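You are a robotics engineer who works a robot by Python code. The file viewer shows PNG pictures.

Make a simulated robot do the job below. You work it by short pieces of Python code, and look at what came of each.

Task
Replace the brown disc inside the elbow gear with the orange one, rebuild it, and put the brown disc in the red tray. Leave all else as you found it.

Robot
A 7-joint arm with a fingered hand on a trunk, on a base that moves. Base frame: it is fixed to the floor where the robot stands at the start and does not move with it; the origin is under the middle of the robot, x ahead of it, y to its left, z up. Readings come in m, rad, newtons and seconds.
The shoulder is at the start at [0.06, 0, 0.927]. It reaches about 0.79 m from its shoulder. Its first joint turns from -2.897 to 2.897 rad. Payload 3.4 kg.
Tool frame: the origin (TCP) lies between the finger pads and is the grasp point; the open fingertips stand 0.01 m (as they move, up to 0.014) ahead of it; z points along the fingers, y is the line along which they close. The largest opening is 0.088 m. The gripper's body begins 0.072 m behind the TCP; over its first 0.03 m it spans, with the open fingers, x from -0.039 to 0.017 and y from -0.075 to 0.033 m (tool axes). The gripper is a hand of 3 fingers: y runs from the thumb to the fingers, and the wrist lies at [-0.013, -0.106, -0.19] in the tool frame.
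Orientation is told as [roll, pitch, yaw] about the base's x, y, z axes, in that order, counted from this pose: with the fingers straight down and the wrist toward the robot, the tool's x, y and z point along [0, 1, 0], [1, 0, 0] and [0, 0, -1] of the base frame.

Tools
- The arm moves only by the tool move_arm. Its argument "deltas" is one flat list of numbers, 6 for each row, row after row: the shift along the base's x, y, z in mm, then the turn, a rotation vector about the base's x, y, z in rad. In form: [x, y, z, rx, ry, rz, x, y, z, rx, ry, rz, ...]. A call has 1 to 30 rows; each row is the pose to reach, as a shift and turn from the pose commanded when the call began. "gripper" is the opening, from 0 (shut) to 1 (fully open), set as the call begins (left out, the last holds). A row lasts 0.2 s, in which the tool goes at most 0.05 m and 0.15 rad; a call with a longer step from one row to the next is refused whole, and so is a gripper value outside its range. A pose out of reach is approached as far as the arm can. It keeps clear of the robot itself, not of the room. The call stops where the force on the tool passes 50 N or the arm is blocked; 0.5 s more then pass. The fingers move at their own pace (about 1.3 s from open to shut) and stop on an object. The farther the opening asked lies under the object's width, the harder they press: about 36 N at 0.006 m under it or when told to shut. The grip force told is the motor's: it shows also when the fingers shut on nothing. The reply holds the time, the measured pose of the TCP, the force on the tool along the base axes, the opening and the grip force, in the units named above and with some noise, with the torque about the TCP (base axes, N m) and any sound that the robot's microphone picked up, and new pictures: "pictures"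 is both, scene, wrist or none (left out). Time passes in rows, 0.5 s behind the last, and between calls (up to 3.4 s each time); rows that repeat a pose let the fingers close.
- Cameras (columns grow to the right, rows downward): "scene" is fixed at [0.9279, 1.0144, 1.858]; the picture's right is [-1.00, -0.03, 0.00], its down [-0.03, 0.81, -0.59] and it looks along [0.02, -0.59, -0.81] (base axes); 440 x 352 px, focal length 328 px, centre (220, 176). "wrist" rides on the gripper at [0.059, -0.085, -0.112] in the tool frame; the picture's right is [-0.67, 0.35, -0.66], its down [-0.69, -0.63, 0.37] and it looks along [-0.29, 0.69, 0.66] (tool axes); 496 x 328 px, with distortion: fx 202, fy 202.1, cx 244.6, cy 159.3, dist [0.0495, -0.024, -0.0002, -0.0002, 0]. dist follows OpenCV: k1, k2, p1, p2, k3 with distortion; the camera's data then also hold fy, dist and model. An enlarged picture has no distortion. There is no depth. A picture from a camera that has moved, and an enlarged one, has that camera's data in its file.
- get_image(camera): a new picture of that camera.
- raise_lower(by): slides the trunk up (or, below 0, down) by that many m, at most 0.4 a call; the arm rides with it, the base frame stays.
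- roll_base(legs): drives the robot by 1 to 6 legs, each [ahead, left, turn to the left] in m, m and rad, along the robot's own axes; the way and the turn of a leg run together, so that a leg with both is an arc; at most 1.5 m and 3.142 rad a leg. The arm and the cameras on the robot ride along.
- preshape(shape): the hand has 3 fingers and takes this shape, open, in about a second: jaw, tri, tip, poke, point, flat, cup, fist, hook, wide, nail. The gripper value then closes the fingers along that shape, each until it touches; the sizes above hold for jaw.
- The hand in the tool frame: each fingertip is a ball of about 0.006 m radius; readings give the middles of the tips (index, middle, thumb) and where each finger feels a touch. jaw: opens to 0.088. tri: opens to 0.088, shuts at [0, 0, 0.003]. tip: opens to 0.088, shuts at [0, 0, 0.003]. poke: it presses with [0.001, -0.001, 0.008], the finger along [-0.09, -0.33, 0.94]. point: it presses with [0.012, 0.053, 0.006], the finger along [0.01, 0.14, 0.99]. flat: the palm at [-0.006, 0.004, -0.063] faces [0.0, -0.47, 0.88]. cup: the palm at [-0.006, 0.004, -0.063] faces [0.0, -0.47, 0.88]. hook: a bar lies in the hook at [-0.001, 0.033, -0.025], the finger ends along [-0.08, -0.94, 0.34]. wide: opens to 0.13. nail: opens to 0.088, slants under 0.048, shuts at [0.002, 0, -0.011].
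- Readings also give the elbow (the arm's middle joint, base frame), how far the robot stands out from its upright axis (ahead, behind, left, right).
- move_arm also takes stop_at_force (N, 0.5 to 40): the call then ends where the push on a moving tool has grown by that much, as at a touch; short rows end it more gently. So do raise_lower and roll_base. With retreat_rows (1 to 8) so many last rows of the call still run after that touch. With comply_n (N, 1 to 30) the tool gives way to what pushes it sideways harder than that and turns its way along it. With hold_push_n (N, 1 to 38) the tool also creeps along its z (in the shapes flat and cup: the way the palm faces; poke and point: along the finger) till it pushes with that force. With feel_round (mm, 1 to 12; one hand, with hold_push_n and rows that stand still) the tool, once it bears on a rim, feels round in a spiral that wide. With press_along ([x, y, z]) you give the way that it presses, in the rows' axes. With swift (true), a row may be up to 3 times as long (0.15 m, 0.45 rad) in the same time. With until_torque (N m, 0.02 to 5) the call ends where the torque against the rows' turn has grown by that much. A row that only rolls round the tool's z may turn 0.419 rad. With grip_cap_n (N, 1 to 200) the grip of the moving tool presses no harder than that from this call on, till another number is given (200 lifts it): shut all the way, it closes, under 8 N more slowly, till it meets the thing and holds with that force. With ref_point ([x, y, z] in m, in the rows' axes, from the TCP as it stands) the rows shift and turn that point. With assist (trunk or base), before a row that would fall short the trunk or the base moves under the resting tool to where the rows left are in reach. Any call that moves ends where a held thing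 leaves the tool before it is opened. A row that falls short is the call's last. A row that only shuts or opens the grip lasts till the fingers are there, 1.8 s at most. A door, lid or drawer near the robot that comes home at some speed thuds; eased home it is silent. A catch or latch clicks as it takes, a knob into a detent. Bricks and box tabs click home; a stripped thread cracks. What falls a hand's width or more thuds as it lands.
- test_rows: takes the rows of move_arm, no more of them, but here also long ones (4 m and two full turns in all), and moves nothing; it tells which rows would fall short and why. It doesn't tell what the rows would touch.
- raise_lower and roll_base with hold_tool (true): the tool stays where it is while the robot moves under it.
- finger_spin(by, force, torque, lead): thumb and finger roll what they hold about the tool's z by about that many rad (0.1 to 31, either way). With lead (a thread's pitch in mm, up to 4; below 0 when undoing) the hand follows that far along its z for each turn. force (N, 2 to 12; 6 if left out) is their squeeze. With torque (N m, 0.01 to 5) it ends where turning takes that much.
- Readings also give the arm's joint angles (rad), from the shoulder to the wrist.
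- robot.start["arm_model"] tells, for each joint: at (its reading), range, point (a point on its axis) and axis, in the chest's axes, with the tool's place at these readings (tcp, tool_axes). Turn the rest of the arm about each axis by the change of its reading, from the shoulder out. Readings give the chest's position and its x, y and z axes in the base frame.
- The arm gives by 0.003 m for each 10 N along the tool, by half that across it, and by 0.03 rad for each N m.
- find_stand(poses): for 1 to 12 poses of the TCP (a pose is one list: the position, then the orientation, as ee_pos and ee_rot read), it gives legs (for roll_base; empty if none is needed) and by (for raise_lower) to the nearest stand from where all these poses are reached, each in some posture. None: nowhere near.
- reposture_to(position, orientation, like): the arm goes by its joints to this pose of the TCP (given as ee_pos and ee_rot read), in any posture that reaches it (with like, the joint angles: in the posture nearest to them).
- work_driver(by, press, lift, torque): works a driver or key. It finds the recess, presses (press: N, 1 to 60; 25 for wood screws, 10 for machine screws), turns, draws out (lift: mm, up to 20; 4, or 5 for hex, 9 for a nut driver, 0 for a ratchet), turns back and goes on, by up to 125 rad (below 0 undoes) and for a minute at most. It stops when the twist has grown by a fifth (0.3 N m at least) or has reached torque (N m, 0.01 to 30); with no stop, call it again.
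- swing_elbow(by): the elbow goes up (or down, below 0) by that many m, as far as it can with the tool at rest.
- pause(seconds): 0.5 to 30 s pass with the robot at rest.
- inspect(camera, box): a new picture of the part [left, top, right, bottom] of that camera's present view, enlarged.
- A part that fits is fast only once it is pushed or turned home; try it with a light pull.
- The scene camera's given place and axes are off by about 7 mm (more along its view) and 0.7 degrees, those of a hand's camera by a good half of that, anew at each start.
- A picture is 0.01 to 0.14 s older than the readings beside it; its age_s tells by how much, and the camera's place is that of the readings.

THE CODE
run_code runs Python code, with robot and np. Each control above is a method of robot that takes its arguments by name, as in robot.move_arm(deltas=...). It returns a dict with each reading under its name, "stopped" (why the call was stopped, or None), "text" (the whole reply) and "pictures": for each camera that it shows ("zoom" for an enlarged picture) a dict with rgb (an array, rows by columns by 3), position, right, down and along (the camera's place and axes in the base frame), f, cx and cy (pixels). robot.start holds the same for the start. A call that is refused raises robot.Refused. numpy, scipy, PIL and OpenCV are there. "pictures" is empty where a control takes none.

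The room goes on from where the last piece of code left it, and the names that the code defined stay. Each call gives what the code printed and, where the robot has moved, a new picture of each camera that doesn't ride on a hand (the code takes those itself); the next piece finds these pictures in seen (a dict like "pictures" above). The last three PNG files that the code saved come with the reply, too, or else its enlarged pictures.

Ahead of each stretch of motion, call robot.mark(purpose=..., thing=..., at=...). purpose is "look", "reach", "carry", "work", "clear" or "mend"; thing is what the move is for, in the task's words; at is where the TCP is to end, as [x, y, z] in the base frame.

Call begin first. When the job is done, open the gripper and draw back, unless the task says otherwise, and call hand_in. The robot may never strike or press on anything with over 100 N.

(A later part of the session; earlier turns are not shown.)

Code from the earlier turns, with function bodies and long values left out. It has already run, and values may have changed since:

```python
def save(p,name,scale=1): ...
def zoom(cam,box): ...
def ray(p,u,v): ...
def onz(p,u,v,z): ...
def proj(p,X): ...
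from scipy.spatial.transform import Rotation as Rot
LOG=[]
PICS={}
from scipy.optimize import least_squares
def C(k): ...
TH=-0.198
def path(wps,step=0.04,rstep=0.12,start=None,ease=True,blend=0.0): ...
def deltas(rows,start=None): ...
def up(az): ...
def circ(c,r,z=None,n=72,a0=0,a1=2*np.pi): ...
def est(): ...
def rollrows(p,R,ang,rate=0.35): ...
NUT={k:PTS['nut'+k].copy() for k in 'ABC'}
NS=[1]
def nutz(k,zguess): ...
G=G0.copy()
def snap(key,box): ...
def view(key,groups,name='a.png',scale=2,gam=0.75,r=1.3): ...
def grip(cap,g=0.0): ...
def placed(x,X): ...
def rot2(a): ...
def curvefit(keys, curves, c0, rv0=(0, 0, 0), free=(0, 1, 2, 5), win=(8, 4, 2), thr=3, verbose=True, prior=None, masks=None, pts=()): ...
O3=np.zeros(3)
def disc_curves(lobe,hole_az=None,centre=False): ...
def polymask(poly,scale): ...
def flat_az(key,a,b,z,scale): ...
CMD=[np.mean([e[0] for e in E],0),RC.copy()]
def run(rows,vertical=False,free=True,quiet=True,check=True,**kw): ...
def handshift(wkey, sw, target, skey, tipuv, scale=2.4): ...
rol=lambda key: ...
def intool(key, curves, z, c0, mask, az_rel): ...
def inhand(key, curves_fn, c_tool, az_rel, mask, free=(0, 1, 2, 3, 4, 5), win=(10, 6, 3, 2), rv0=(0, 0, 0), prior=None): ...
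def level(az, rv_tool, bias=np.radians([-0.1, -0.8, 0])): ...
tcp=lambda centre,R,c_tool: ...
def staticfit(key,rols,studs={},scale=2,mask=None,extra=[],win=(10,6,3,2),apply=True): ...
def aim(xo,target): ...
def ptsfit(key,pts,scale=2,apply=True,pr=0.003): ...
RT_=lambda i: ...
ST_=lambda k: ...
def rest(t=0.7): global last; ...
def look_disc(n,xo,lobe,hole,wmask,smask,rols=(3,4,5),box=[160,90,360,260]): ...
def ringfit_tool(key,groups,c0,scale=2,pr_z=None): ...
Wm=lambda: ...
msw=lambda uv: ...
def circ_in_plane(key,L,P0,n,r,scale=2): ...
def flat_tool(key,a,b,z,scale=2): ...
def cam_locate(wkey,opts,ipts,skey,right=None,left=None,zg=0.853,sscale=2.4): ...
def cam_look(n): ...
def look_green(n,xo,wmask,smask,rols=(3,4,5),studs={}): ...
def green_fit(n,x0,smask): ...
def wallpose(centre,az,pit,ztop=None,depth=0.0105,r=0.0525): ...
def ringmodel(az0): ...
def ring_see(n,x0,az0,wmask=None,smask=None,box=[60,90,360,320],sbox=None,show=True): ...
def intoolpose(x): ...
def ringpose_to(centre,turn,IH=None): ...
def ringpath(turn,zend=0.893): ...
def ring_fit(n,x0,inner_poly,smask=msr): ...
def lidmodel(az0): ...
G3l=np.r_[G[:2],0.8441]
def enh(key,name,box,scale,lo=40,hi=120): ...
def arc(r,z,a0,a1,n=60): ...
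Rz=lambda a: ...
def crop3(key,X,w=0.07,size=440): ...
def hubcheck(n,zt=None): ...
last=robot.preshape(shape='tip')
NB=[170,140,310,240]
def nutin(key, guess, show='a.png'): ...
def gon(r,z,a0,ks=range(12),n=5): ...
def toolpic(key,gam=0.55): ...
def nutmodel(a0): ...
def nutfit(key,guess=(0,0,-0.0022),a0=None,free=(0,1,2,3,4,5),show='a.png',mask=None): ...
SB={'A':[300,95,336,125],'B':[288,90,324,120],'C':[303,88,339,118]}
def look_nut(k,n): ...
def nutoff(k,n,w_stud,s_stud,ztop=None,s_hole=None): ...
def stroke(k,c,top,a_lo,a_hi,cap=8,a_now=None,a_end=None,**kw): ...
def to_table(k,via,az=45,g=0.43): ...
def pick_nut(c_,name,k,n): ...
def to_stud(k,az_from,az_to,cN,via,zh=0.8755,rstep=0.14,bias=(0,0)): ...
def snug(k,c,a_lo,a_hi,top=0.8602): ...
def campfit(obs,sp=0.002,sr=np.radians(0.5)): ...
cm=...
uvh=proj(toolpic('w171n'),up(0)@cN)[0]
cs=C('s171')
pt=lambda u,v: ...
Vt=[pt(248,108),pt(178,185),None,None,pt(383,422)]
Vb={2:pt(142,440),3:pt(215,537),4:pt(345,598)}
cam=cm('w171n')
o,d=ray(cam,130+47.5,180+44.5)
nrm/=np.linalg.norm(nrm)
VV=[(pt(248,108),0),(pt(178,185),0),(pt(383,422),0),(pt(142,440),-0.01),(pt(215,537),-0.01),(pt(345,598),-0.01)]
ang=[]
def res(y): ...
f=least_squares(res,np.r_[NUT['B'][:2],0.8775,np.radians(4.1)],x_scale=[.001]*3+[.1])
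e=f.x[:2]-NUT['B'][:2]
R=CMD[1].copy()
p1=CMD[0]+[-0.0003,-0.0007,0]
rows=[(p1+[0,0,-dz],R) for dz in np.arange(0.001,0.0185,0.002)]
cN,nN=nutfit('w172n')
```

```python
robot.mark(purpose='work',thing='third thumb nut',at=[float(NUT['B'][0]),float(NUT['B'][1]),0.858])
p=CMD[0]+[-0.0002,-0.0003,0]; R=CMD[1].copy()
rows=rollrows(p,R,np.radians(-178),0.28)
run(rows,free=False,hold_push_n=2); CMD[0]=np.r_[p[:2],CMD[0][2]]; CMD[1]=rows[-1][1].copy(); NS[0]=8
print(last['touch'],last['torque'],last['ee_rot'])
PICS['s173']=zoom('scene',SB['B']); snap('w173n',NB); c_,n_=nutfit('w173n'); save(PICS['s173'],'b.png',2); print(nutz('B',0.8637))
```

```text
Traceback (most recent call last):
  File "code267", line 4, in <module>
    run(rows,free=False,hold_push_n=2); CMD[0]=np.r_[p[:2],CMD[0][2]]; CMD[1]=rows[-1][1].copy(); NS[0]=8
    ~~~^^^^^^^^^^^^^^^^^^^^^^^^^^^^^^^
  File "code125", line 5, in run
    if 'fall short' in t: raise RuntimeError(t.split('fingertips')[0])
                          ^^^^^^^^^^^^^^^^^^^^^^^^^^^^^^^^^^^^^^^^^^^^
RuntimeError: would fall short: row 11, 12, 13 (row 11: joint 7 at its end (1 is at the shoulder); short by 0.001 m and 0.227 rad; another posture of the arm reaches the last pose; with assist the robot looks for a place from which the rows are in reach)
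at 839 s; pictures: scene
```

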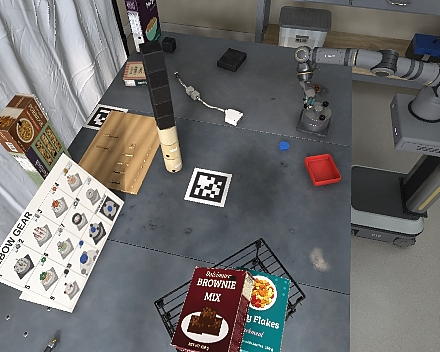

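```python
for i,l in enumerate(LOG[80:125]):
    if abs(l['ee_pos'][0]-0.588)<0.01 and abs(l['ee_pos'][1]+0.094)<0.01: print(i+80,l['time'],round(np.degrees(l['ee_rot'][2]-TH)),[x for x in l['text'].split('\n') if x.startswith(('joint angles','trunk travel','robot x'))])
print([x for x in last['text'].split('\n') if x.startswith(('joint','trunk travel','robot x'))])
for a in (-150,-140,-130,-120,30,40,50,60,70):
    print(a,robot.test_rows(deltas=deltas(rollrows(CMD[0],CMD[1],np.radians(a),0.28)))['text'].split('fingertips')[0][:150])
```

```text
83 319.7 -15 ['joint angles: [-0.599, 0.529, -0.48, 1.815, -0.239, 0.284, 0.731]', 'trunk travel left (down, up): [-0.503, 0.087]', 'robot x, y, heading: [0.0247, -0.0588, -0.19]']
84 321.9 -60 ['joint angles: [-0.874, 0.869, -0.78, 1.513, -0.093, 0.806, 1.457]', 'trunk travel left (down, up): [-0.503, 0.087]', 'robot x, y, heading: [0.0247, -0.0588, -0.19]']
85 326.2 123 ['joint angles: [0.26, 1.395, 1.014, 0.494, -0.396, 1.73, -1.955]', 'trunk travel left (down, up): [-0.503, 0.087]', 'robot x, y, heading: [0.0247, -0.0588, -0.19]']
86 331.1 -60 ['joint angles: [-0.812, 0.829, -0.681, 1.504, -0.208, 0.824, 1.531]', 'trunk travel left (down, up): [-0.503, 0.087]', 'robot x, y, heading: [0.0247, -0.0588, -0.19]']
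87 335.3 122 ['joint angles: [0.278, 1.405, 1.073, 0.506, -0.45, 1.731, -1.936]', 'trunk travel left (down, up): [-0.503, 0.087]', 'robot x, y, heading: [0.0247, -0.0588, -0.19]']
88 339.4 -60 ['joint angles: [-0.721, 0.78, -0.55, 1.508, -0.342, 0.833, 1.609]', 'trunk travel left (down, up): [-0.503, 0.087]', 'robot x, y, heading: [0.0247, -0.0588, -0.19]']
89 343.9 122 ['joint angles: [0.272, 1.431, 1.154, 0.478, -0.531, 1.752, -1.925]', 'trunk travel left (down, up): [-0.503, 0.087]', 'robot x, y, heading: [0.0247, -0.0588, -0.19]']
90 346.7 -60 ['joint angles: [-0.607, 0.735, -0.384, 1.508, -0.503, 0.871, 1.702]', 'trunk travel left (down, up): [-0.503, 0.087]', 'robot x, y, heading: [0.0247, -0.0588, -0.19]']
91 350.9 122 ['joint angles: [0.304, 1.445, 1.25, 0.52, -0.613, 1.747, -1.897]', 'trunk travel left (down, up): [-0.503, 0.087]', 'robot x, y, heading: [0.0247, -0.0588, -0.19]']
92 354.7 -60 ['joint angles: [-0.456, 0.709, -0.173, 1.508, -0.677, 0.922, 1.803]', 'trunk travel left (down, up): [-0.503, 0.087]', 'robot x, y, heading: [0.0247, -0.0588, -0.19]']
93 359.1 122 ['joint angles: [0.281, 1.475, 1.321, 0.468, -0.696, 1.775, -1.895]', 'trunk travel left (down, up): [-0.503, 0.087]', 'robot x, y, heading: [0.0247, -0.0588, -0.19]']
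94 361.9 -60 ['joint angles: [-0.368, 0.702, -0.056, 1.506, -0.759, 0.953, 1.843]', 'trunk travel left (down, up): [-0.503, 0.087]', 'robot x, y, heading: [0.0247, -0.0588, -0.19]']
95 365.9 122 ['joint angles: [0.298, 1.468, 1.332, 0.501, -0.698, 1.766, -1.878]', 'trunk travel left (down, up): [-0.503, 0.087]', 'robot x, y, heading: [0.0247, -0.0588, -0.19]']
96 369.6 -60 ['joint angles: [-0.351, 0.702, -0.031, 1.503, -0.775, 0.965, 1.852]', 'trunk travel left (down, up): [-0.503, 0.087]', 'robot x, y, heading: [0.0247, -0.0588, -0.19]']
97 373.7 122 ['joint angles: [0.307, 1.464, 1.328, 0.513, -0.695, 1.765, -1.88]', 'trunk travel left (down, up): [-0.503, 0.087]', 'robot x, y, heading: [0.0247, -0.0588, -0.19]']
98 377.4 -60 ['joint angles: [-0.321, 0.696, 0.005, 1.504, -0.796, 0.972, 1.855]', 'trunk travel left (down, up): [-0.503, 0.087]', 'robot x, y, heading: [0.0247, -0.0588, -0.19]']
99 381.6 122 ['joint angles: [0.318, 1.464, 1.342, 0.532, -0.705, 1.754, -1.869]', 'trunk travel left (down, up): [-0.503, 0.087]', 'robot x, y, heading: [0.0247, -0.0588, -0.19]']
100 385.5 -60 ['joint angles: [-0.3, 0.698, 0.037, 1.501, -0.82, 0.991, 1.868]', 'trunk travel left (down, up): [-0.503, 0.087]', 'robot x, y, heading: [0.0247, -0.0588, -0.19]']
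101 389.6 122 ['joint angles: [0.316, 1.461, 1.339, 0.529, -0.702, 1.761, -1.871]', 'trunk travel left (down, up): [-0.503, 0.087]', 'robot x, y, heading: [0.0247, -0.0588, -0.19]']
102 391.6 122 ['joint angles: [0.3, 1.428, 1.34, 0.496, -0.689, 1.799, -1.859]', 'trunk travel left (down, up): [-0.503, 0.087]', 'robot x, y, heading: [0.0247, -0.0588, -0.19]']
['joint angles: [-0.161, 1.248, -0.637, 0.639, -2.028, -1.785, 0.887]', "joints allow a turn about the tool's z of: [2.443, 0.0]", 'trunk travel left (down, up): [-0.501, 0.089]', 'robot x, y, heading: [0.0247, -0.0588, -0.19]']
-150 would fall short: row 11 (row 11: joint 7 at its end (1 is at the shoulder); short by 0.001 m and 0.122 rad; another posture of the arm reaches the la
-140 every row is in reach

-130 every row is in reach

-120 every row is in reach

30 would fall short: row 2, 3 (row 2: the arm is stretched; short by 0.001 m and 0.244 rad; no clear posture reaches the last pose from here; it does wit
40 would fall short: row 2, 3, 4 (row 2: the arm is stretched; short by 0.001 m and 0.209 rad; no clear posture reaches the last pose from here; it does 
50 would fall short: row 2, 3, 4, 5 (row 2: the arm is stretched; short by 0.002 m and 0.157 rad; no clear posture reaches the last pose from here; it do
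60 would fall short: row 2, 3, 4, 5 (row 2: the arm is stretched; short by 0.001 m and 0.244 rad; no clear posture reaches the last pose from here; it do
70 would fall short: row 2, 3, 4, 5, 6 (row 2: the arm is stretched; short by 0.001 m and 0.209 rad; no clear posture reaches the last pose from here; it
at 839 s; pictures: scene
```

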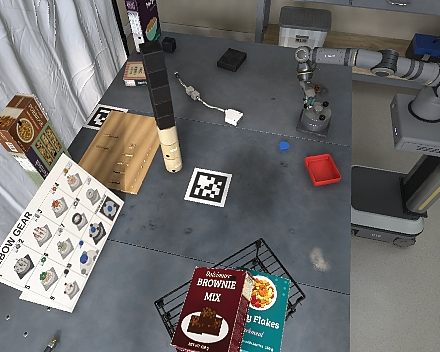

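```python
rows=rollrows(p,R,np.radians(-138),0.28)
run(rows,free=False,hold_push_n=2); CMD[0]=np.r_[p[:2],CMD[0][2]]; CMD[1]=rows[-1][1].copy(); NS[0]=8
print(last['touch'],last['torque'],np.degrees(last['ee_rot'][2]-TH),[x for x in last['text'].split('\n') if x.startswith(('joint',))])
PICS['s173']=zoom('scene',SB['B']); snap('w173n',NB); c_,n_=nutfit('w173n'); save(PICS['s173'],'b.png',2); print(nutz('B',0.8637))
```

```text
t 841.2 F [1.0, 1.8, 1.5] w 0.0225 f 8.0 at [ 0.588  -0.0941  0.8606] dev [ 0.6 -1.  -0. ]  []
[[0.0006, 0.0124, 0.0028], None, [0.001, -0.013, 0.0019]] [-0.04, -0.01, 0.03] -20.053522829578814 ['joint angles: [-1.129, 0.998, -1.22, 1.801, -1.988, -0.511, 2.969]', "joints allow a turn about the tool's z of: [0.0, -2.443]"]
w173n top centre in tool mm [ 0.23 -1.86 -3.45] axis in tool deg [ 0.79 -0.74] az 10.2 score 71.2
(np.float64(0.8637167930842942), np.float64(0.0002746304777233692), np.float32(129.10551))
at 841 s; pictures: scene, a.png, b.png
```

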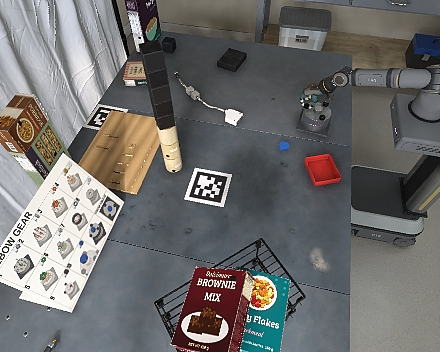

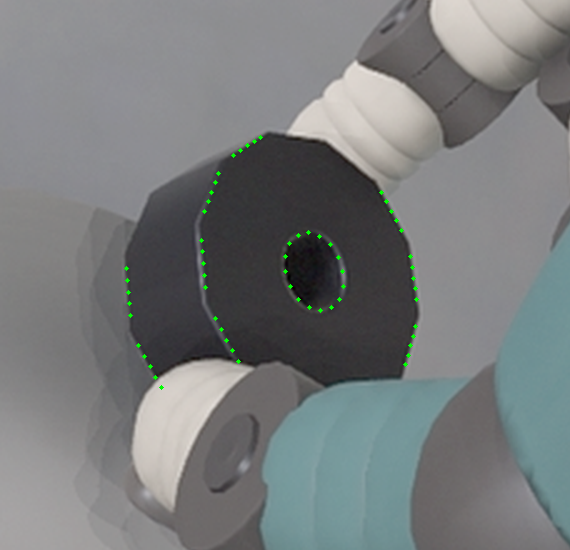

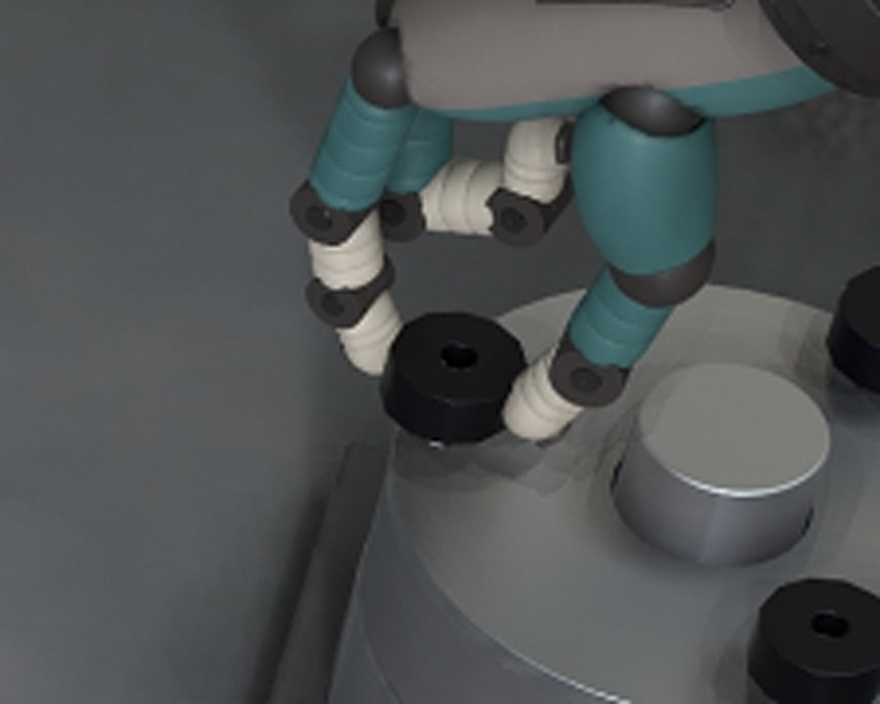

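```python
cB=CMD[0][:2]+[0.0004,-0.0002]; top=0.8637; a_now=-20; tot=138
for i in range(10):
    t=stroke('B',cB,top+0.0003,-16,119,a_now=a_now); a_now=-16; tot+=135
    if abs(t-(top-0.000375))>0.0004: print('not as expected'); break
    top=0.5*(top-0.000375)+0.5*t
    if top<0.8603: break
print(tot)
snap('w174n',NB); c_,n_=nutfit('w174n')
```

```text
t 843.6 F [0.4, 0.1, 0.2] w 0.034 f 0.0 at [ 0.5892 -0.0959  0.8602] dev [ 1.5 -2.5 -1.1]  []
  t 847.2 F [-0.2, 1.1, 0.2] w 0.0212 f 7.7 at [ 0.5881 -0.0942  0.8608] dev [ 0.4 -0.9 -0.5]  []
B top 0.8634 res 0.0002 132 T [-0.01, -0.03, 0.05] touch [[0.0002, 0.0123, 0.0034], None, [-0.0007, -0.0134, 0.0023]] yaw -16.1
  t 850.4 F [-0.2, -0.2, -0.5] w 0.0343 f 0.1 at [ 0.5878 -0.0944  0.8596] dev [ 0.  -1.1 -1.4]  []
  t 854.0 F [1.4, 1.9, 0.6] w 0.0201 f 7.8 at [ 0.5906 -0.0944  0.8597] dev [ 2.9 -1.  -1.3]  []
B top 0.863 res 0.0003 132 T [0.01, 0.01, 0.03] touch [[-0.0003, 0.0115, 0.0035], None, [0.0005, -0.0143, 0.0021]] yaw -16.0
  t 857.2 F [-0.1, 0.0, 1.0] w 0.0332 f 0.0 at [ 0.5883 -0.0928  0.8588] dev [ 0.6  0.5 -1.8]  []
  t 860.9 F [-0.5, 0.6, -0.2] w 0.0225 f 8.0 at [ 0.5899 -0.094   0.8593] dev [ 2.1 -0.7 -1.3]  []
B top 0.8626 res 0.0003 131 T [0.01, -0.02, 0.0] touch [[-0.0004, 0.0119, 0.0032], None, [-0.0003, -0.0127, 0.0024]] yaw -16.4
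  t 864.1 F [-0.1, -0.4, 0.5] w 0.0342 f 0.1 at [ 0.5896 -0.094   0.8588] dev [ 1.9 -0.6 -1.5]  []
  t 867.7 F [0.6, 1.3, 0.5] w 0.0194 f 7.5 at [ 0.5894 -0.0941  0.8594] dev [ 1.6 -0.7 -0.8]  []
B top 0.8623 res 0.0003 135 T [0.01, -0.02, 0.0] touch [[-0.0005, 0.0128, 0.0047], None, [0.0007, -0.013, 0.0018]] yaw -16.2
  t 871.0 F [0.3, -0.1, 0.6] w 0.0345 f 0.1 at [ 0.589  -0.0947  0.8573] dev [ 1.3 -1.4 -2.5]  []
  t 874.6 F [0.6, -0.2, 0.5] w 0.0192 f 7.9 at [ 0.5892 -0.0948  0.859 ] dev [ 1.5 -1.5 -0.8]  []
B top 0.862 res 0.0002 133 T [-0.01, -0.04, 0.06] touch [[-0.0004, 0.0115, 0.0041], None, [0.0009, -0.0134, 0.001]] yaw -15.9
  t 877.8 F [-0.1, -0.3, 0.1] w 0.0333 f 0.1 at [ 0.5887 -0.0951  0.8582] dev [ 1.  -1.8 -1.3]  []
  t 881.4 F [-1.5, 2.0, 1.5] w 0.0201 f 8.5 at [ 0.5876 -0.0933  0.8585] dev [-0.2  0.1 -1. ]  []
B top 0.8616 res 0.0003 126 T [-0.01, -0.04, 0.06] touch [[0.0004, 0.0143, 0.0045], None, [-0.0007, -0.0118, 0.0028]] yaw -15.9
  t 884.8 F [0.3, 0.2, 0.0] w 0.033 f 0.0 at [ 0.5895 -0.0951  0.8586] dev [ 1.8 -1.8 -0.6]  []
  t 888.4 F [-2.3, -1.1, -1.3] w 0.0232 f 8.4 at [ 0.5899 -0.0944  0.8573] dev [ 2.2 -1.1 -1.9]  []
B top 0.8613 res 0.0003 131 T [0.05, 0.03, 0.04] touch [[0.0003, 0.0131, 0.003], None, [0.0004, -0.013, 0.0019]] yaw -16.0
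  t 891.6 F [0.0, 0.2, 0.3] w 0.0345 f 0.1 at [ 0.5894 -0.0947  0.8576] dev [ 1.7 -1.3 -1.2]  []
  t 895.2 F [-0.9, 1.3, 0.3] w 0.0221 f 8.2 at [ 0.5884 -0.0936  0.858 ] dev [ 0.7 -0.3 -0.8]  []
B top 0.8608 res 0.0003 134 T [-0.01, -0.02, 0.03] touch [[0.0003, 0.0133, 0.0027], None, [0.0005, -0.0113, 0.0019]] yaw -16.0
  t 898.5 F [0.9, -0.6, -0.2] w 0.0341 f 0.0 at [ 0.5886 -0.0947  0.8554] dev [ 0.8 -1.3 -3.1]  []
  t 902.1 F [1.2, -0.8, -0.4] w 0.0219 f 3.7 at [ 0.5879 -0.094   0.8567] dev [ 0.2 -0.7 -1.8]  []
B top 0.8606 res 0.0004 130 T [0.01, 0.02, 0.01] touch [[0.0005, 0.0127, 0.0032], None, [-0.0016, -0.0127, 0.0025]] yaw -15.9
  t 905.6 F [-0.4, -0.3, -0.9] w 0.0324 f 0.1 at [ 0.5892 -0.0934  0.8577] dev [ 1.4 -0.1 -0.4]  []
  t 909.0 F [0.6, -0.1, -0.7] w 0.0192 f 7.9 at [ 0.5893 -0.0943  0.858 ] dev [ 1.5 -1.  -0.2]  []
B top 0.8602 res 0.0003 126 T [-0.01, -0.04, 0.02] touch [[0.0005, 0.0134, 0.0044], None, [0.0014, -0.0132, 0.0022]] yaw -16.3
1488
w174n top centre in tool mm [ 0.08 -2.41 -3.67] axis in tool deg [ 0.59 -0.89] az 14.9 score 67.4
at 909 s; pictures: scene, a.png
```

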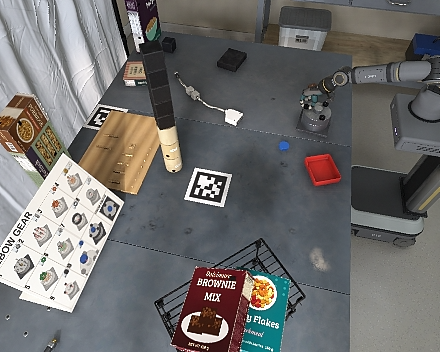

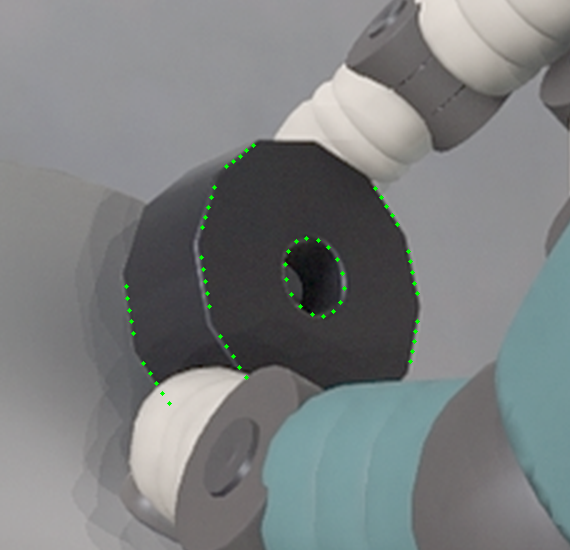

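```python
snug('B',cB,-16,119,top=0.8606)
snap('w175n',NB); c_,n_=nutfit('w175n')
```

```text
t 915.9 F [0.4, 0.1, -0.5] w 0.0349 f 0.1 at [ 0.589  -0.0944  0.8564] dev [ 1.3 -1.1 -2. ]  []
  t 921.3 F [0.4, 1.0, 0.0] w 0.018 f 20.0 at [ 0.5902 -0.0941  0.8559] dev [ 2.5 -0.8 -2.5] STOP stopped in row 17: the torque grew by the amount asked; the commanded  []
T [0.0, 0.01, 0.15] yaw 1.3 [[-0.0004, 0.0107, 0.0021], None, [-0.001, -0.0135, 0.0018]] (np.float64(0.8599658097867676), np.float64(0.00032170811110731094), np.float32(124.872025)) []
w175n top centre in tool mm [-0.11 -3.49 -3.5 ] axis in tool deg [ 0.89 -0.99] az 9.3 score 71.4
at 921 s; pictures: scene, a.png
```

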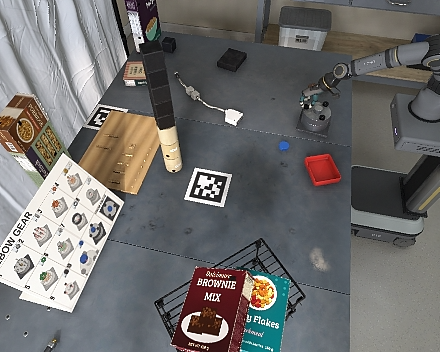

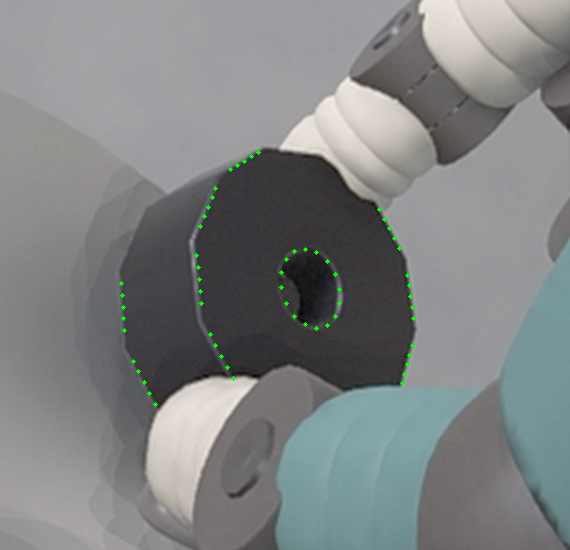

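```python
p0,R0_=CMD[0].copy(),CMD[1].copy(); R=up(23.5); pa=np.array([0.6872,0.0624,0.7732])
robot.mark(purpose='clear',thing='third thumb nut',at=[float(p0[0]),float(p0[1]),0.875])
run([(p0,R0_),(p0,R0_),(p0+[0,0,0.004],R0_),(p0+[0,0,0.016],R0_)],gripper=0.4,free=False)
robot.mark(purpose='reach',thing='blue cap',at=[float(v) for v in pa])
rows=path([(np.array([0.602,-0.075,0.886]),up(6)),(np.array([0.66,0.015,0.868]),up(19)),(pa+[-0.004,-0.006,0.055],R),(pa+[0,0,0.03],R)],0.035,0.14)+[(pa+[0,0,z],R) for z in (0.02,0.014,0.012,0.012)]
print(len(rows)); run(rows,gripper=0.63)
CB=[150,120,330,260]
snap('w176',CB); PICS['s176']=zoom('scene',[264,128,304,160])
CAP=np.array([0.6869,0.0626,0.774])
view('w176',[circ(CAP,0.0215,n=60)],'a.png',2,r=1); view('s176',[circ(CAP,0.0215,n=60)],'b.png',2,r=1)
```

```text
t 923.4 F [-0.7, 0.0, -0.5] w 0.0358 f 0.0 at [ 0.5896 -0.0946  0.8734] dev [-0.6 -0.5  1.6]  []
12
  t 926.0 F [0.3, 0.5, 0.3] w 0.0544 f 0.0 at [0.688  0.0634 0.7856] dev [0.8 1.  0.4]  []
at 926 s; pictures: scene, a.png, b.png
```

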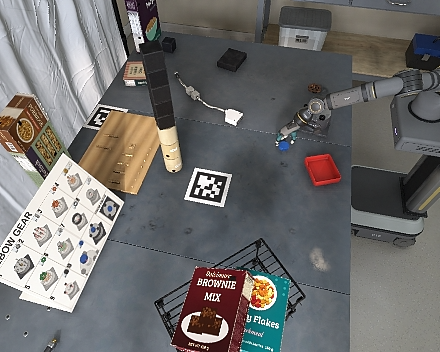

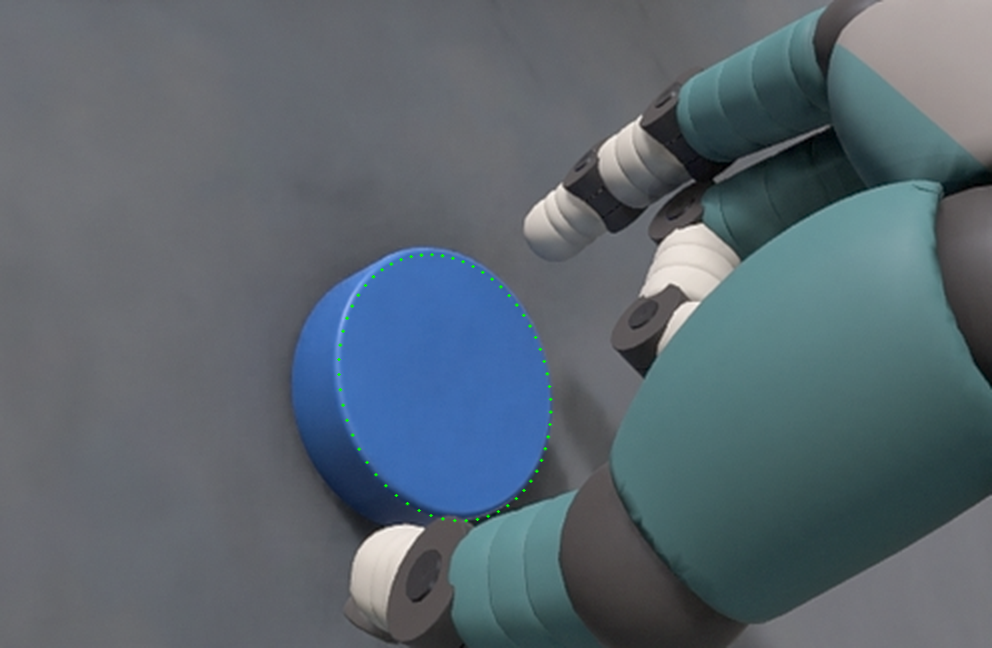

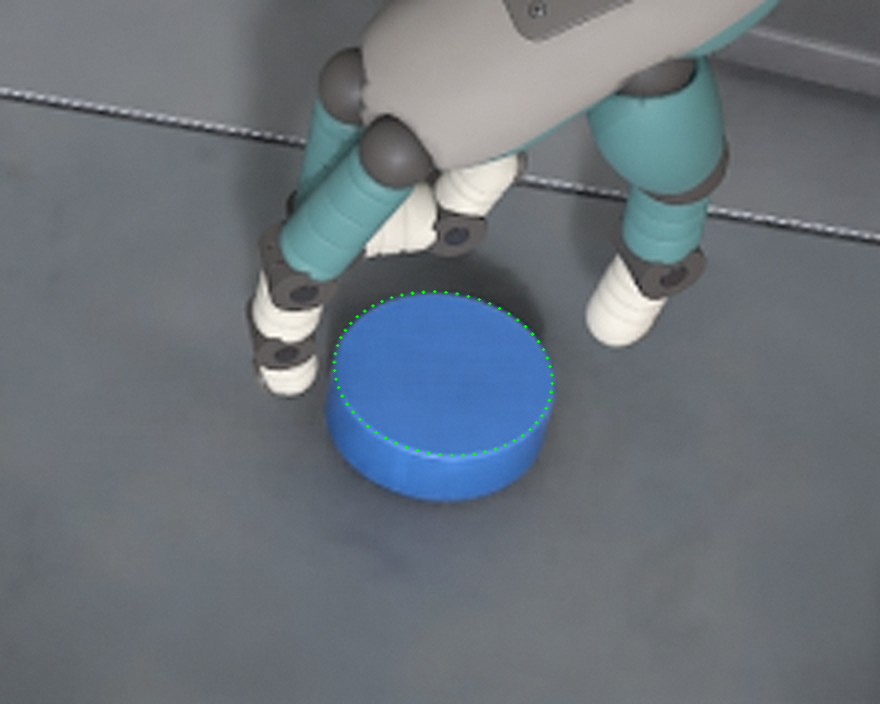

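```python
xc=curvefit('w176',[circ(O3,0.0213,n=60)],CAP,free=(0,1),win=(5,3,2)); print(CMD[1].T@(xc[:3]-CMD[0]))
R=CMD[1].copy(); pg=np.r_[xc[:2],0.7728]-np.r_[(R@np.array([0,-0.0005,0]))[:2],0]; pg[2]+=CMD[0][2]-0.7854; print(pg-CMD[0])
rows=path([(np.r_[pg[:2],pg[2]+0.008],R),(pg,R)],0.003,ease=False)
run(rows,vertical=True,free=False,stop_at_force=3)
grip(20)
robot.mark(purpose='carry',thing='blue cap',at=[float(G[0]),float(G[1]),0.864])
p0=CMD[0].copy(); snap('w177',CB); run([(p0+[0,0,dz],R) for dz in (0.004,0.012,0.025)],free=False)
snap('w178',CB); save(PICS['w177'],'a.png',2); save(PICS['w178'],'b.png',2)
```

```text
['w176'] n 50 med 0.4 c [0.6878 0.0631 0.774 ] dc mm [0.86 0.52 0.  ] rv deg [0. 0. 0.]
[0.0002 0.0002 0.0114]
[ 0.0006  0.0003 -0.0126]
  t 927.4 F [-0.7, 0.7, -0.6] w 0.0544 f 0.1 at [0.6879 0.0632 0.7732] dev [-0.3 -0.1  0.5]  []
  t 929.0 F [0.6, -0.3, 0.6] w 0.0356 f 20.2 at [0.6881 0.0633 0.7733] dev [-0.2  0.1  0.5]  ['mean force: [-0.04, 0.11, -0.2]']
    ['fingertips: [[-0.0003, 0.0243, 0.0033], [-0.0073, -0.0026, -0.045], [-0.0006, -0.0258, 0.0027]]', 'touch: [[0.0008, 0.0225, 0.0026], -, [-0.0001, -0.0223, 0.0021]]']
  t 930.2 F [-0.4, -0.7, -0.5] w 0.0355 f 20.0 at [0.6869 0.0645 0.7981] dev [-1.3  1.3  0.4]  []
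at 930 s; pictures: scene, a.png, b.png
```

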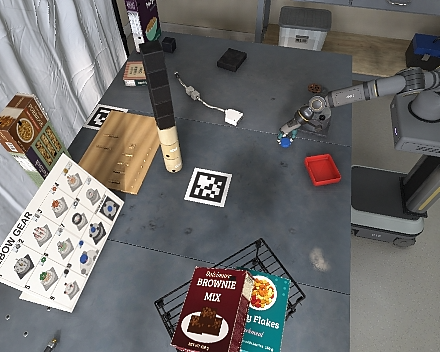

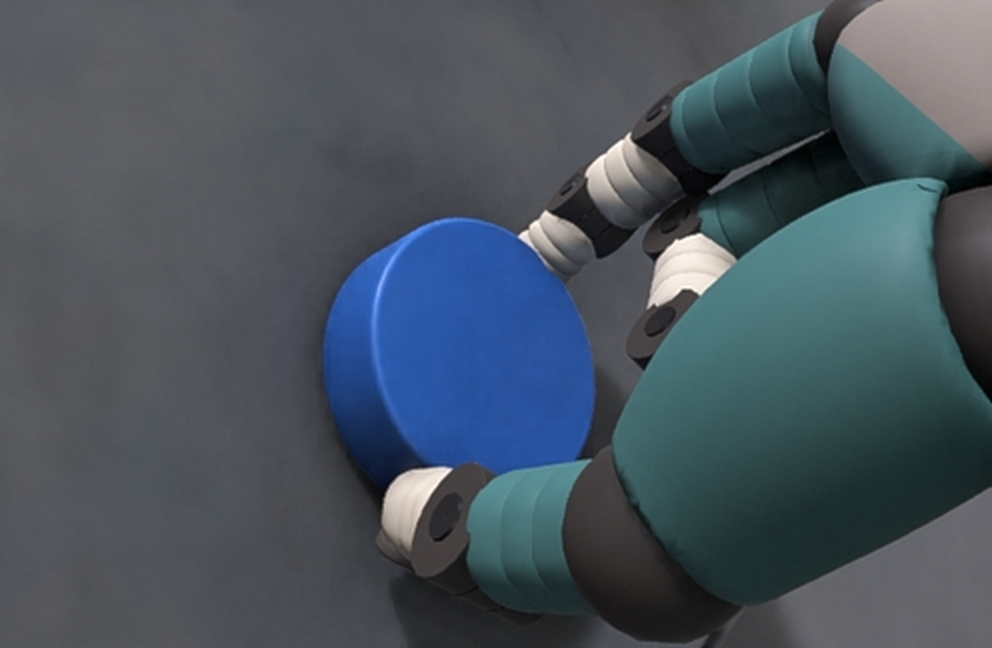

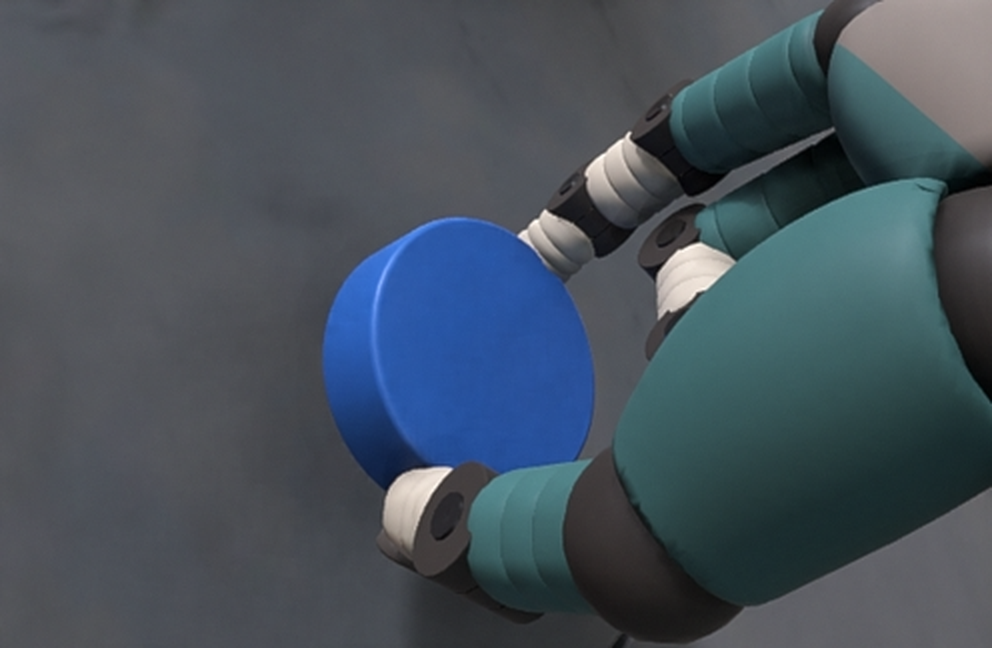

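```python
def capmodel(): return [arc(0.0213,0,55,150,20),arc(0.0213,0,255,350,20),arc(0.0215,-0.012,110,175,16)]
mC=polymask([(505,235),(560,150),(992,0),(992,648),(380,648),(375,460),(595,450),(600,330)],2)
cK,rvK,xK=inhand('w178',[circ(O3,0.0213,n=60),arc(0.0215,-0.012,85,165,20)],(0,-0.001,-0.001),0,mC,free=(0,1,2,3,4),win=(6,4,2),prior=[0.002,0.002,0.0007,0.03,0.03,1])
inhand('w177',[circ(O3,0.0213,n=60),arc(0.0215,-0.012,85,165,20)],(0,-0.001,-0.001),0,mC,free=(0,1,2,3,4),win=(6,4,2),prior=[0.002,0.002,0.0007,0.03,0.03,1])
R=up(23.5); ph=np.r_[G[:2],0.878]-np.r_[(R@cK)[:2],0]
rows=path([(np.array([0.665,0.042,0.848]),R),(np.array([0.625,0.003,0.884]),R),(np.r_[ph[:2]+[0.02,0.02],0.890],R)],0.035)+[(ph+[0.009,0.009,0.011],R),(ph+[0.003,0.003,0.008],R),(ph+[0,0,0.004],R),(ph+[0,0,0.001],R),(ph,R)]
print(len(rows)); run(rows); rest(0.5); print(est()[0]-CMD[0])
snap('w179',[100,100,330,290]); PICS['s179']=zoom('scene',[298,88,334,120])
view('w179',[np.vstack([G3l+c_ for c_ in lidmodel(113.7)[:1]]),[np.r_[NUT[j][:2],0.860] for j in 'ABC'],circ(np.r_[G[:2],0.8441],0.0178,n=40),circ(np.r_[G[:2],0.862],0.0178,n=40)],'a.png',2.5,r=1)
view('s179',[circ(np.r_[G[:2],0.879],0.0213,n=60),circ(np.r_[G[:2],0.8441],0.0178,n=40),[np.r_[NUT[j][:2],0.860] for j in 'ABC']],'b.png',2.5,r=1)
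```

```text
w178 centre in tool mm [ 3.78 -3.56 -4.48] rot about tool axes deg [-0.9   1.96  0.  ] az of holes rel. hand 0.0
w177 centre in tool mm [ 3.87 -2.94 -3.93] rot about tool axes deg [ 0.16 -0.19  0.  ] az of holes rel. hand 0.0
13
  t 933.3 F [1.1, -0.4, -0.5] w 0.0343 f 20.3 at [ 0.5441 -0.0813  0.8785] dev [1.1 0.3 0.5]  []
[0.0008 0.0003 0.0003]
at 934 s; pictures: scene, a.png, b.png
```

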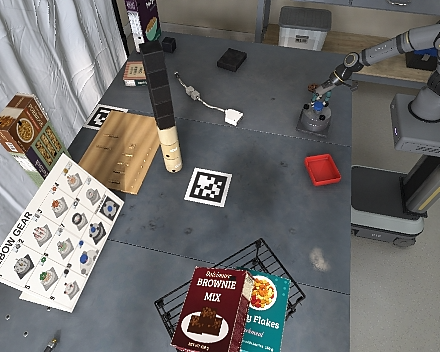

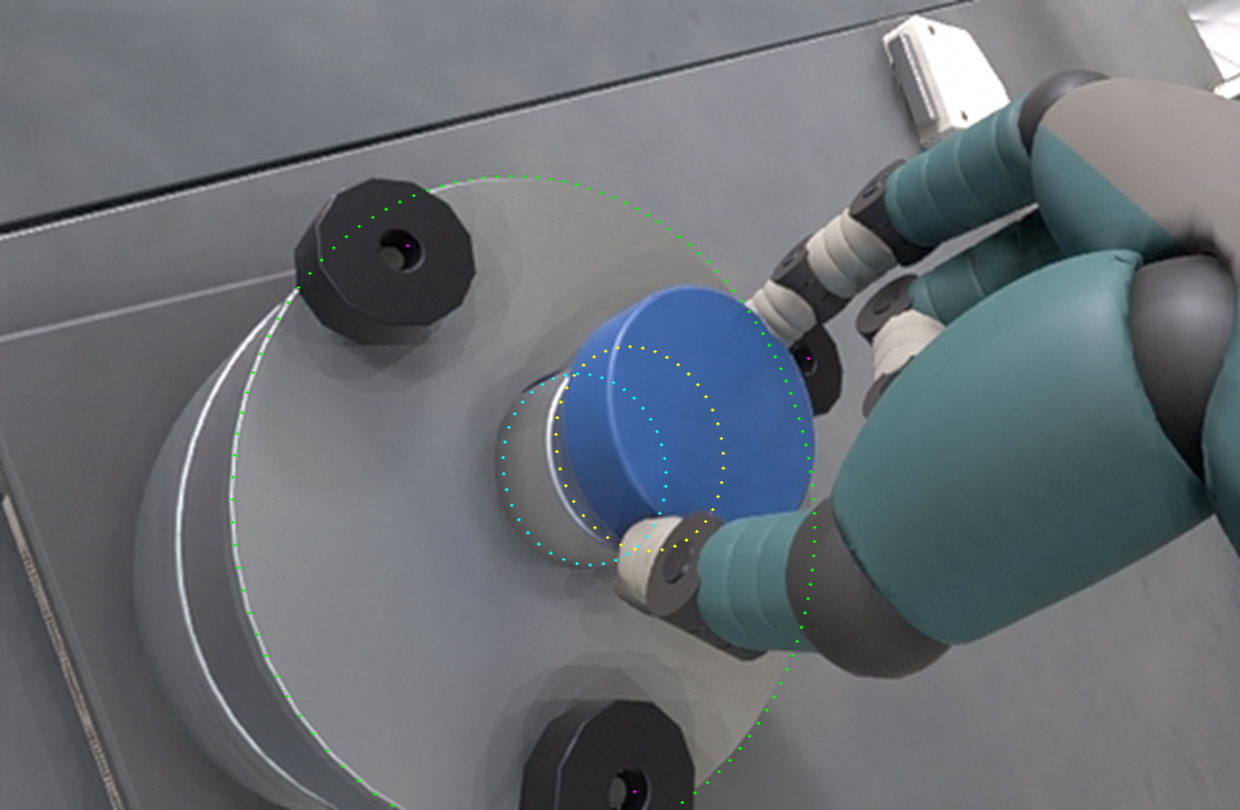

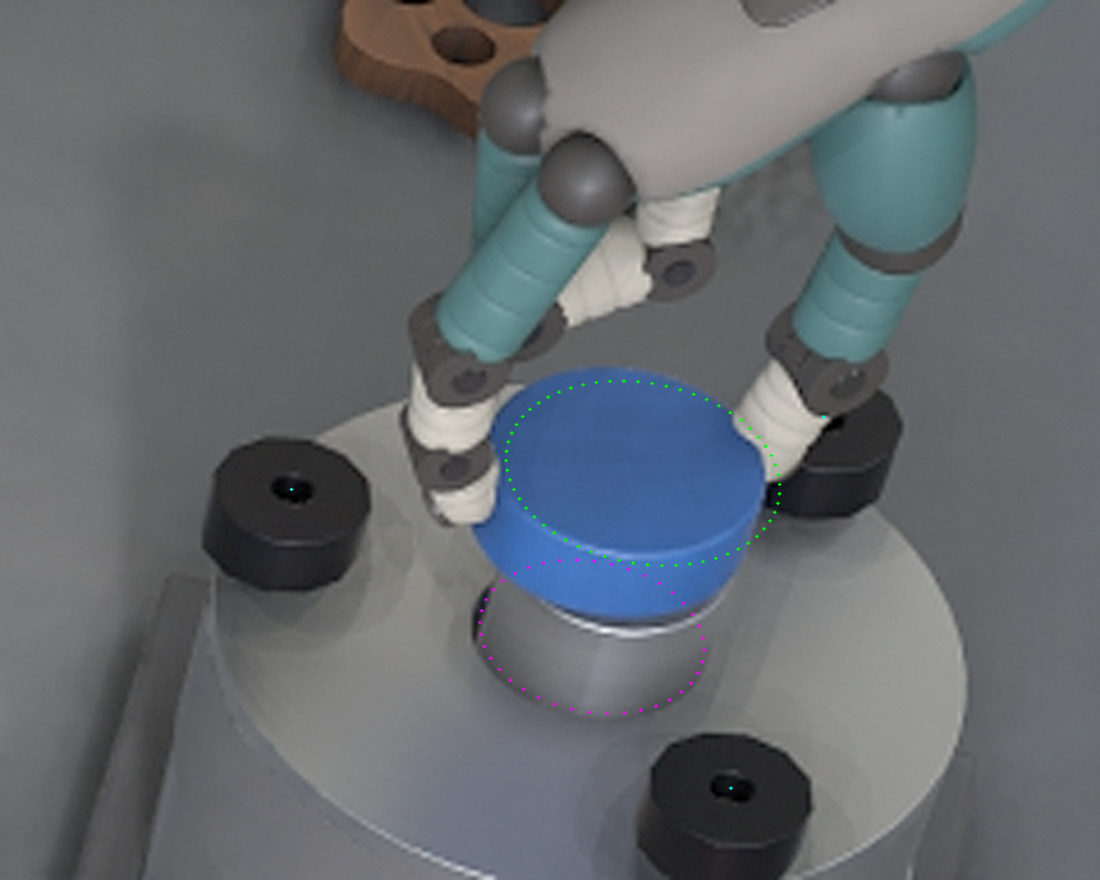

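```python
print(last['time'],last['ee_pos'],last['grip_width'],last['finger_force'],CMD[0])
snap('w179',[100,100,330,290]); PICS['s179']=zoom('scene',[298,88,334,120])
cm=campfit([('w179',np.r_[NUT['A'][:2],0.860],np.array([402,250])/2.5,0.5),('w179',np.r_[NUT['C'][:2],0.860],np.array([629,793])/2.5,0.7),('w179',np.r_[NUT['B'][:2],0.860],np.array([806,361])/2.5,1.0)])
PICS['q_']=cm('w179')
mW=polymask([(735,300),(800,200),(1240,0),(1240,810),(615,810),(612,515),(815,505),(820,400),(790,350)],2.5)
mS=lambda uv: not (uv[0]<505/2.5 or uv[0]>728/2.5 and uv[1]<490/2.5)
for r_ in (0.0213,0.0217,0.0221):
    cur={'q_':[circ(O3,r_,n=60),arc(r_+0.0002,-0.012,115,195,20)],'s179':[circ(O3,r_,n=60),arc(r_+0.0002,-0.012,30,150,20)]}
    xk=curvefit(['q_','s179'],cur,np.r_[G[:2]+[0.003,-0.002],0.8795],free=(0,1,2,3,4),win=(8,5,3,2),masks={'q_':mW,'s179':mS},prior=[0.01,0.01,0.01,0.03,0.03,1])
    print(r_,'offset mm',((xk[:2]-G[:2])*1000).round(2),'in tool',(CMD[1].T@(xk[:3]-CMD[0])*1000).round(1))
hb=curvefit(['q_','s179'],{'q_':[arc(0.0175,0,125,215,20)],'s179':[arc(0.0175,0,80,140,20)]},np.r_[G[:2],0.862],free=(0,1,2),win=(5,3,2))
view('q_',[placed(xk,np.vstack(cur['q_'])),placed(hb,circ(O3,0.0175,n=40))],'a.png',2.5,r=1); view('s179',[placed(xk,np.vstack(cur['s179'])),placed(hb,circ(O3,0.0175,n=40))],'b.png',2.5,r=1)
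```

```text
933.8 [0.5425, -0.0818, 0.8773] 0.0343 20.2 [ 0.5433 -0.0815  0.8782]
shift mm [ 0.43 -0.11  1.08] deg [ 0.18  0.17 -0.04] [ 0.2 -0.1  0.   0.3 -0.6 -0.3  0.2 -0.1  0.5  0.4  0.3 -0.1]
['q_', 's179'] n 106 med 0.42 c [ 0.5413 -0.0785  0.8815] dc mm [-0.34  2.18  2.04] rv deg [-1.26 -1.04  0.  ]
0.0213 offset mm [2.66 0.18] in tool [ 3.4 -1.3 -3.4]
['q_', 's179'] n 98 med 0.3 c [ 0.5416 -0.0789  0.8814] dc mm [-0.12  1.82  1.91] rv deg [ 0.41 -0.52  0.  ]
0.0217 offset mm [ 2.88 -0.18] in tool [ 3.  -1.2 -3.2]
['q_', 's179'] n 95 med 0.33 c [ 0.5419 -0.0792  0.8812] dc mm [0.19 1.47 1.66] rv deg [1.57 0.09 0.  ]
0.0221 offset mm [ 3.19 -0.53] in tool [ 2.6 -0.9 -3. ]
['q_', 's179'] n 40 med 0.23 c [ 0.5386 -0.0788  0.862 ] dc mm [-0.04 -0.1  -0.04] rv deg [0. 0. 0.]
at 934 s; pictures: a.png, b.png
```

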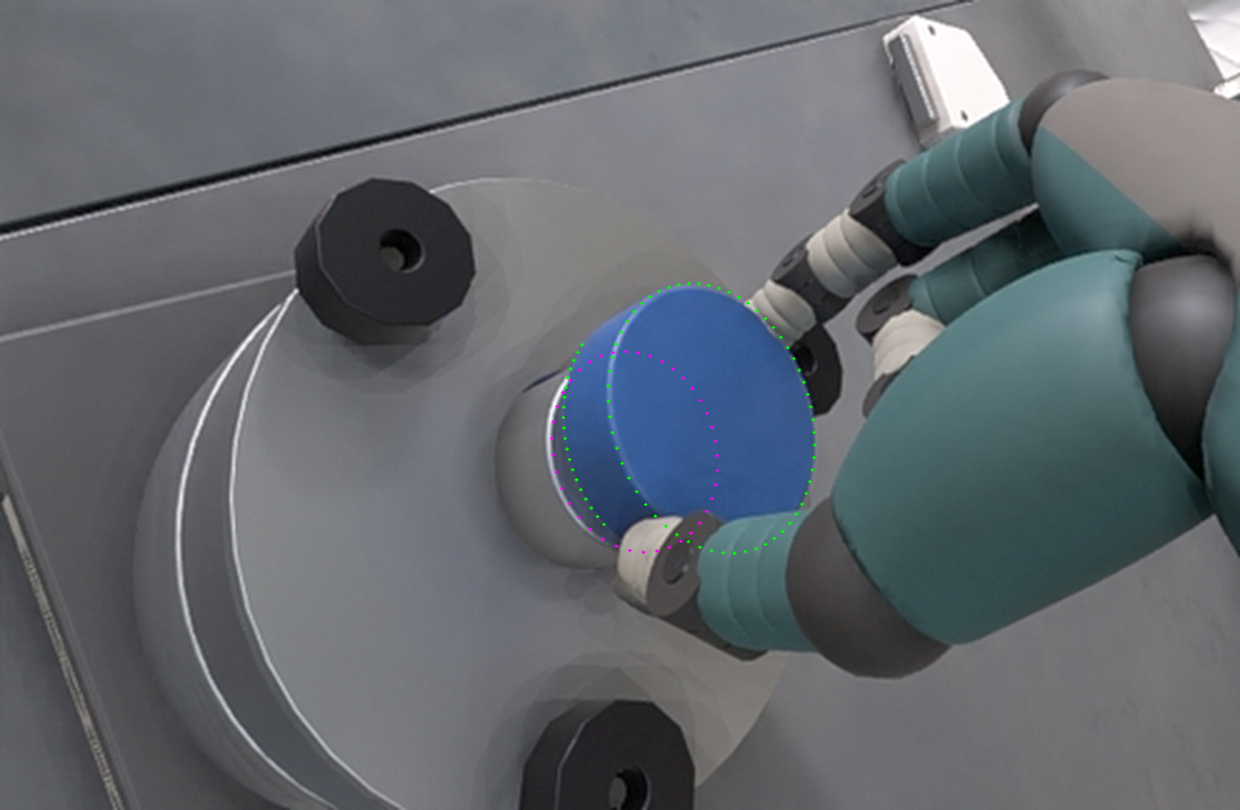

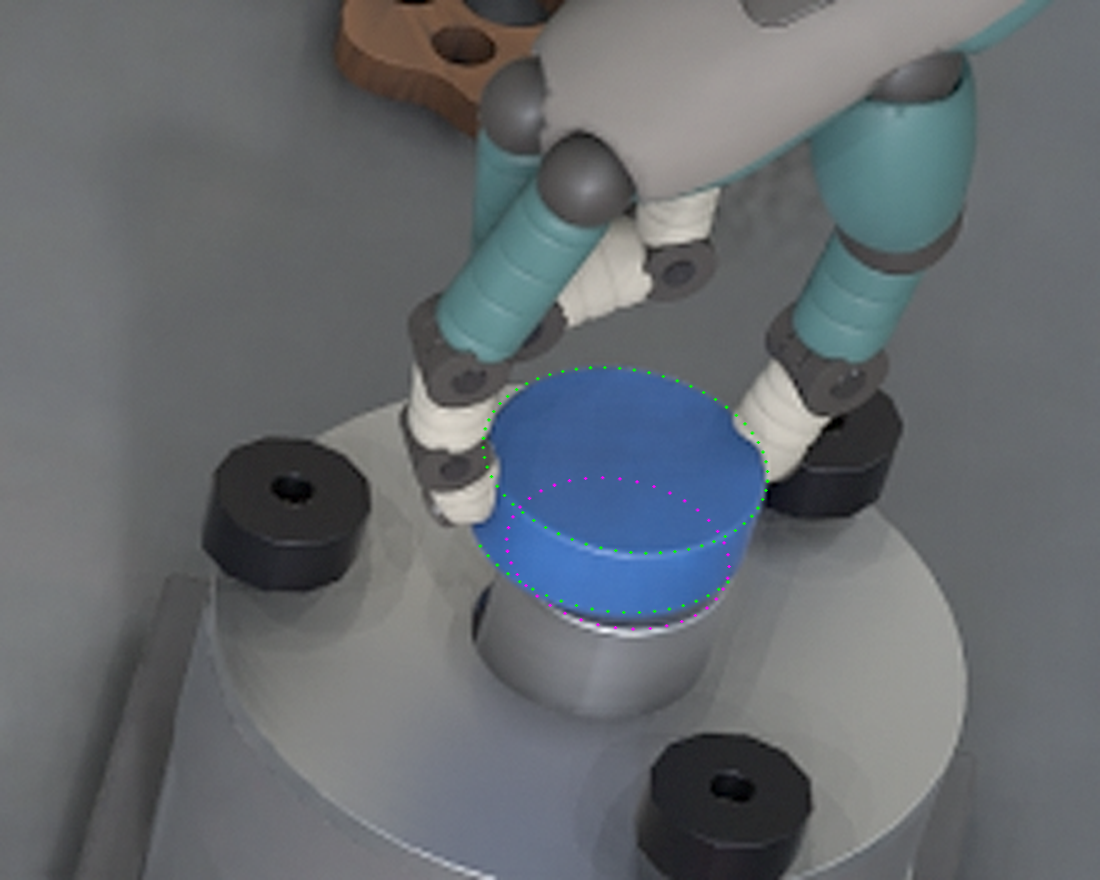

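```python
NS[0]=8; R=CMD[1].copy(); p1=CMD[0]+[-0.0029,0.0002,-0.0033]
run([((CMD[0]+p1)/2,R),(p1,R),(p1,R),(p1,R)],free=False)
snap('w180',[100,100,330,290]); PICS['s180']=zoom('scene',[298,88,334,120])
def nutpix(key):
    cam=C(key); out=[]
    for j,w in (('A',0.5),):
        uv=proj(cam,np.r_[NUT[j][:2],0.860])[0]; out.append((j,uv*2.5))
    return out
view('w180',[lidmodel(0)[0]+G3l,[np.r_[NUT[j][:2],0.860] for j in 'ABC'],circ(np.r_[G[:2],0.8441],0.0178,n=40),circ(np.r_[G[:2],0.878],0.0217,n=60)],'a.png',2.5,r=1)
view('s180',[circ(np.r_[G[:2],0.878],0.0217,n=60),circ(np.r_[G[:2],0.8441],0.0178,n=40),[np.r_[NUT[j][:2],0.860] for j in 'ABC']],'b.png',2.5,r=1)
print(nutpix('w180'))
```

```text
t 934.6 F [0.5, 0.5, 0.3] w 0.0343 f 19.7 at [ 0.5387 -0.0822  0.8756] dev [-1.7 -0.9  0.8]  ['mean force: [-0.18, -0.11, -0.38]']
[('A', array([430.7671, 230.5217]))]
at 935 s; pictures: scene, a.png, b.png
```

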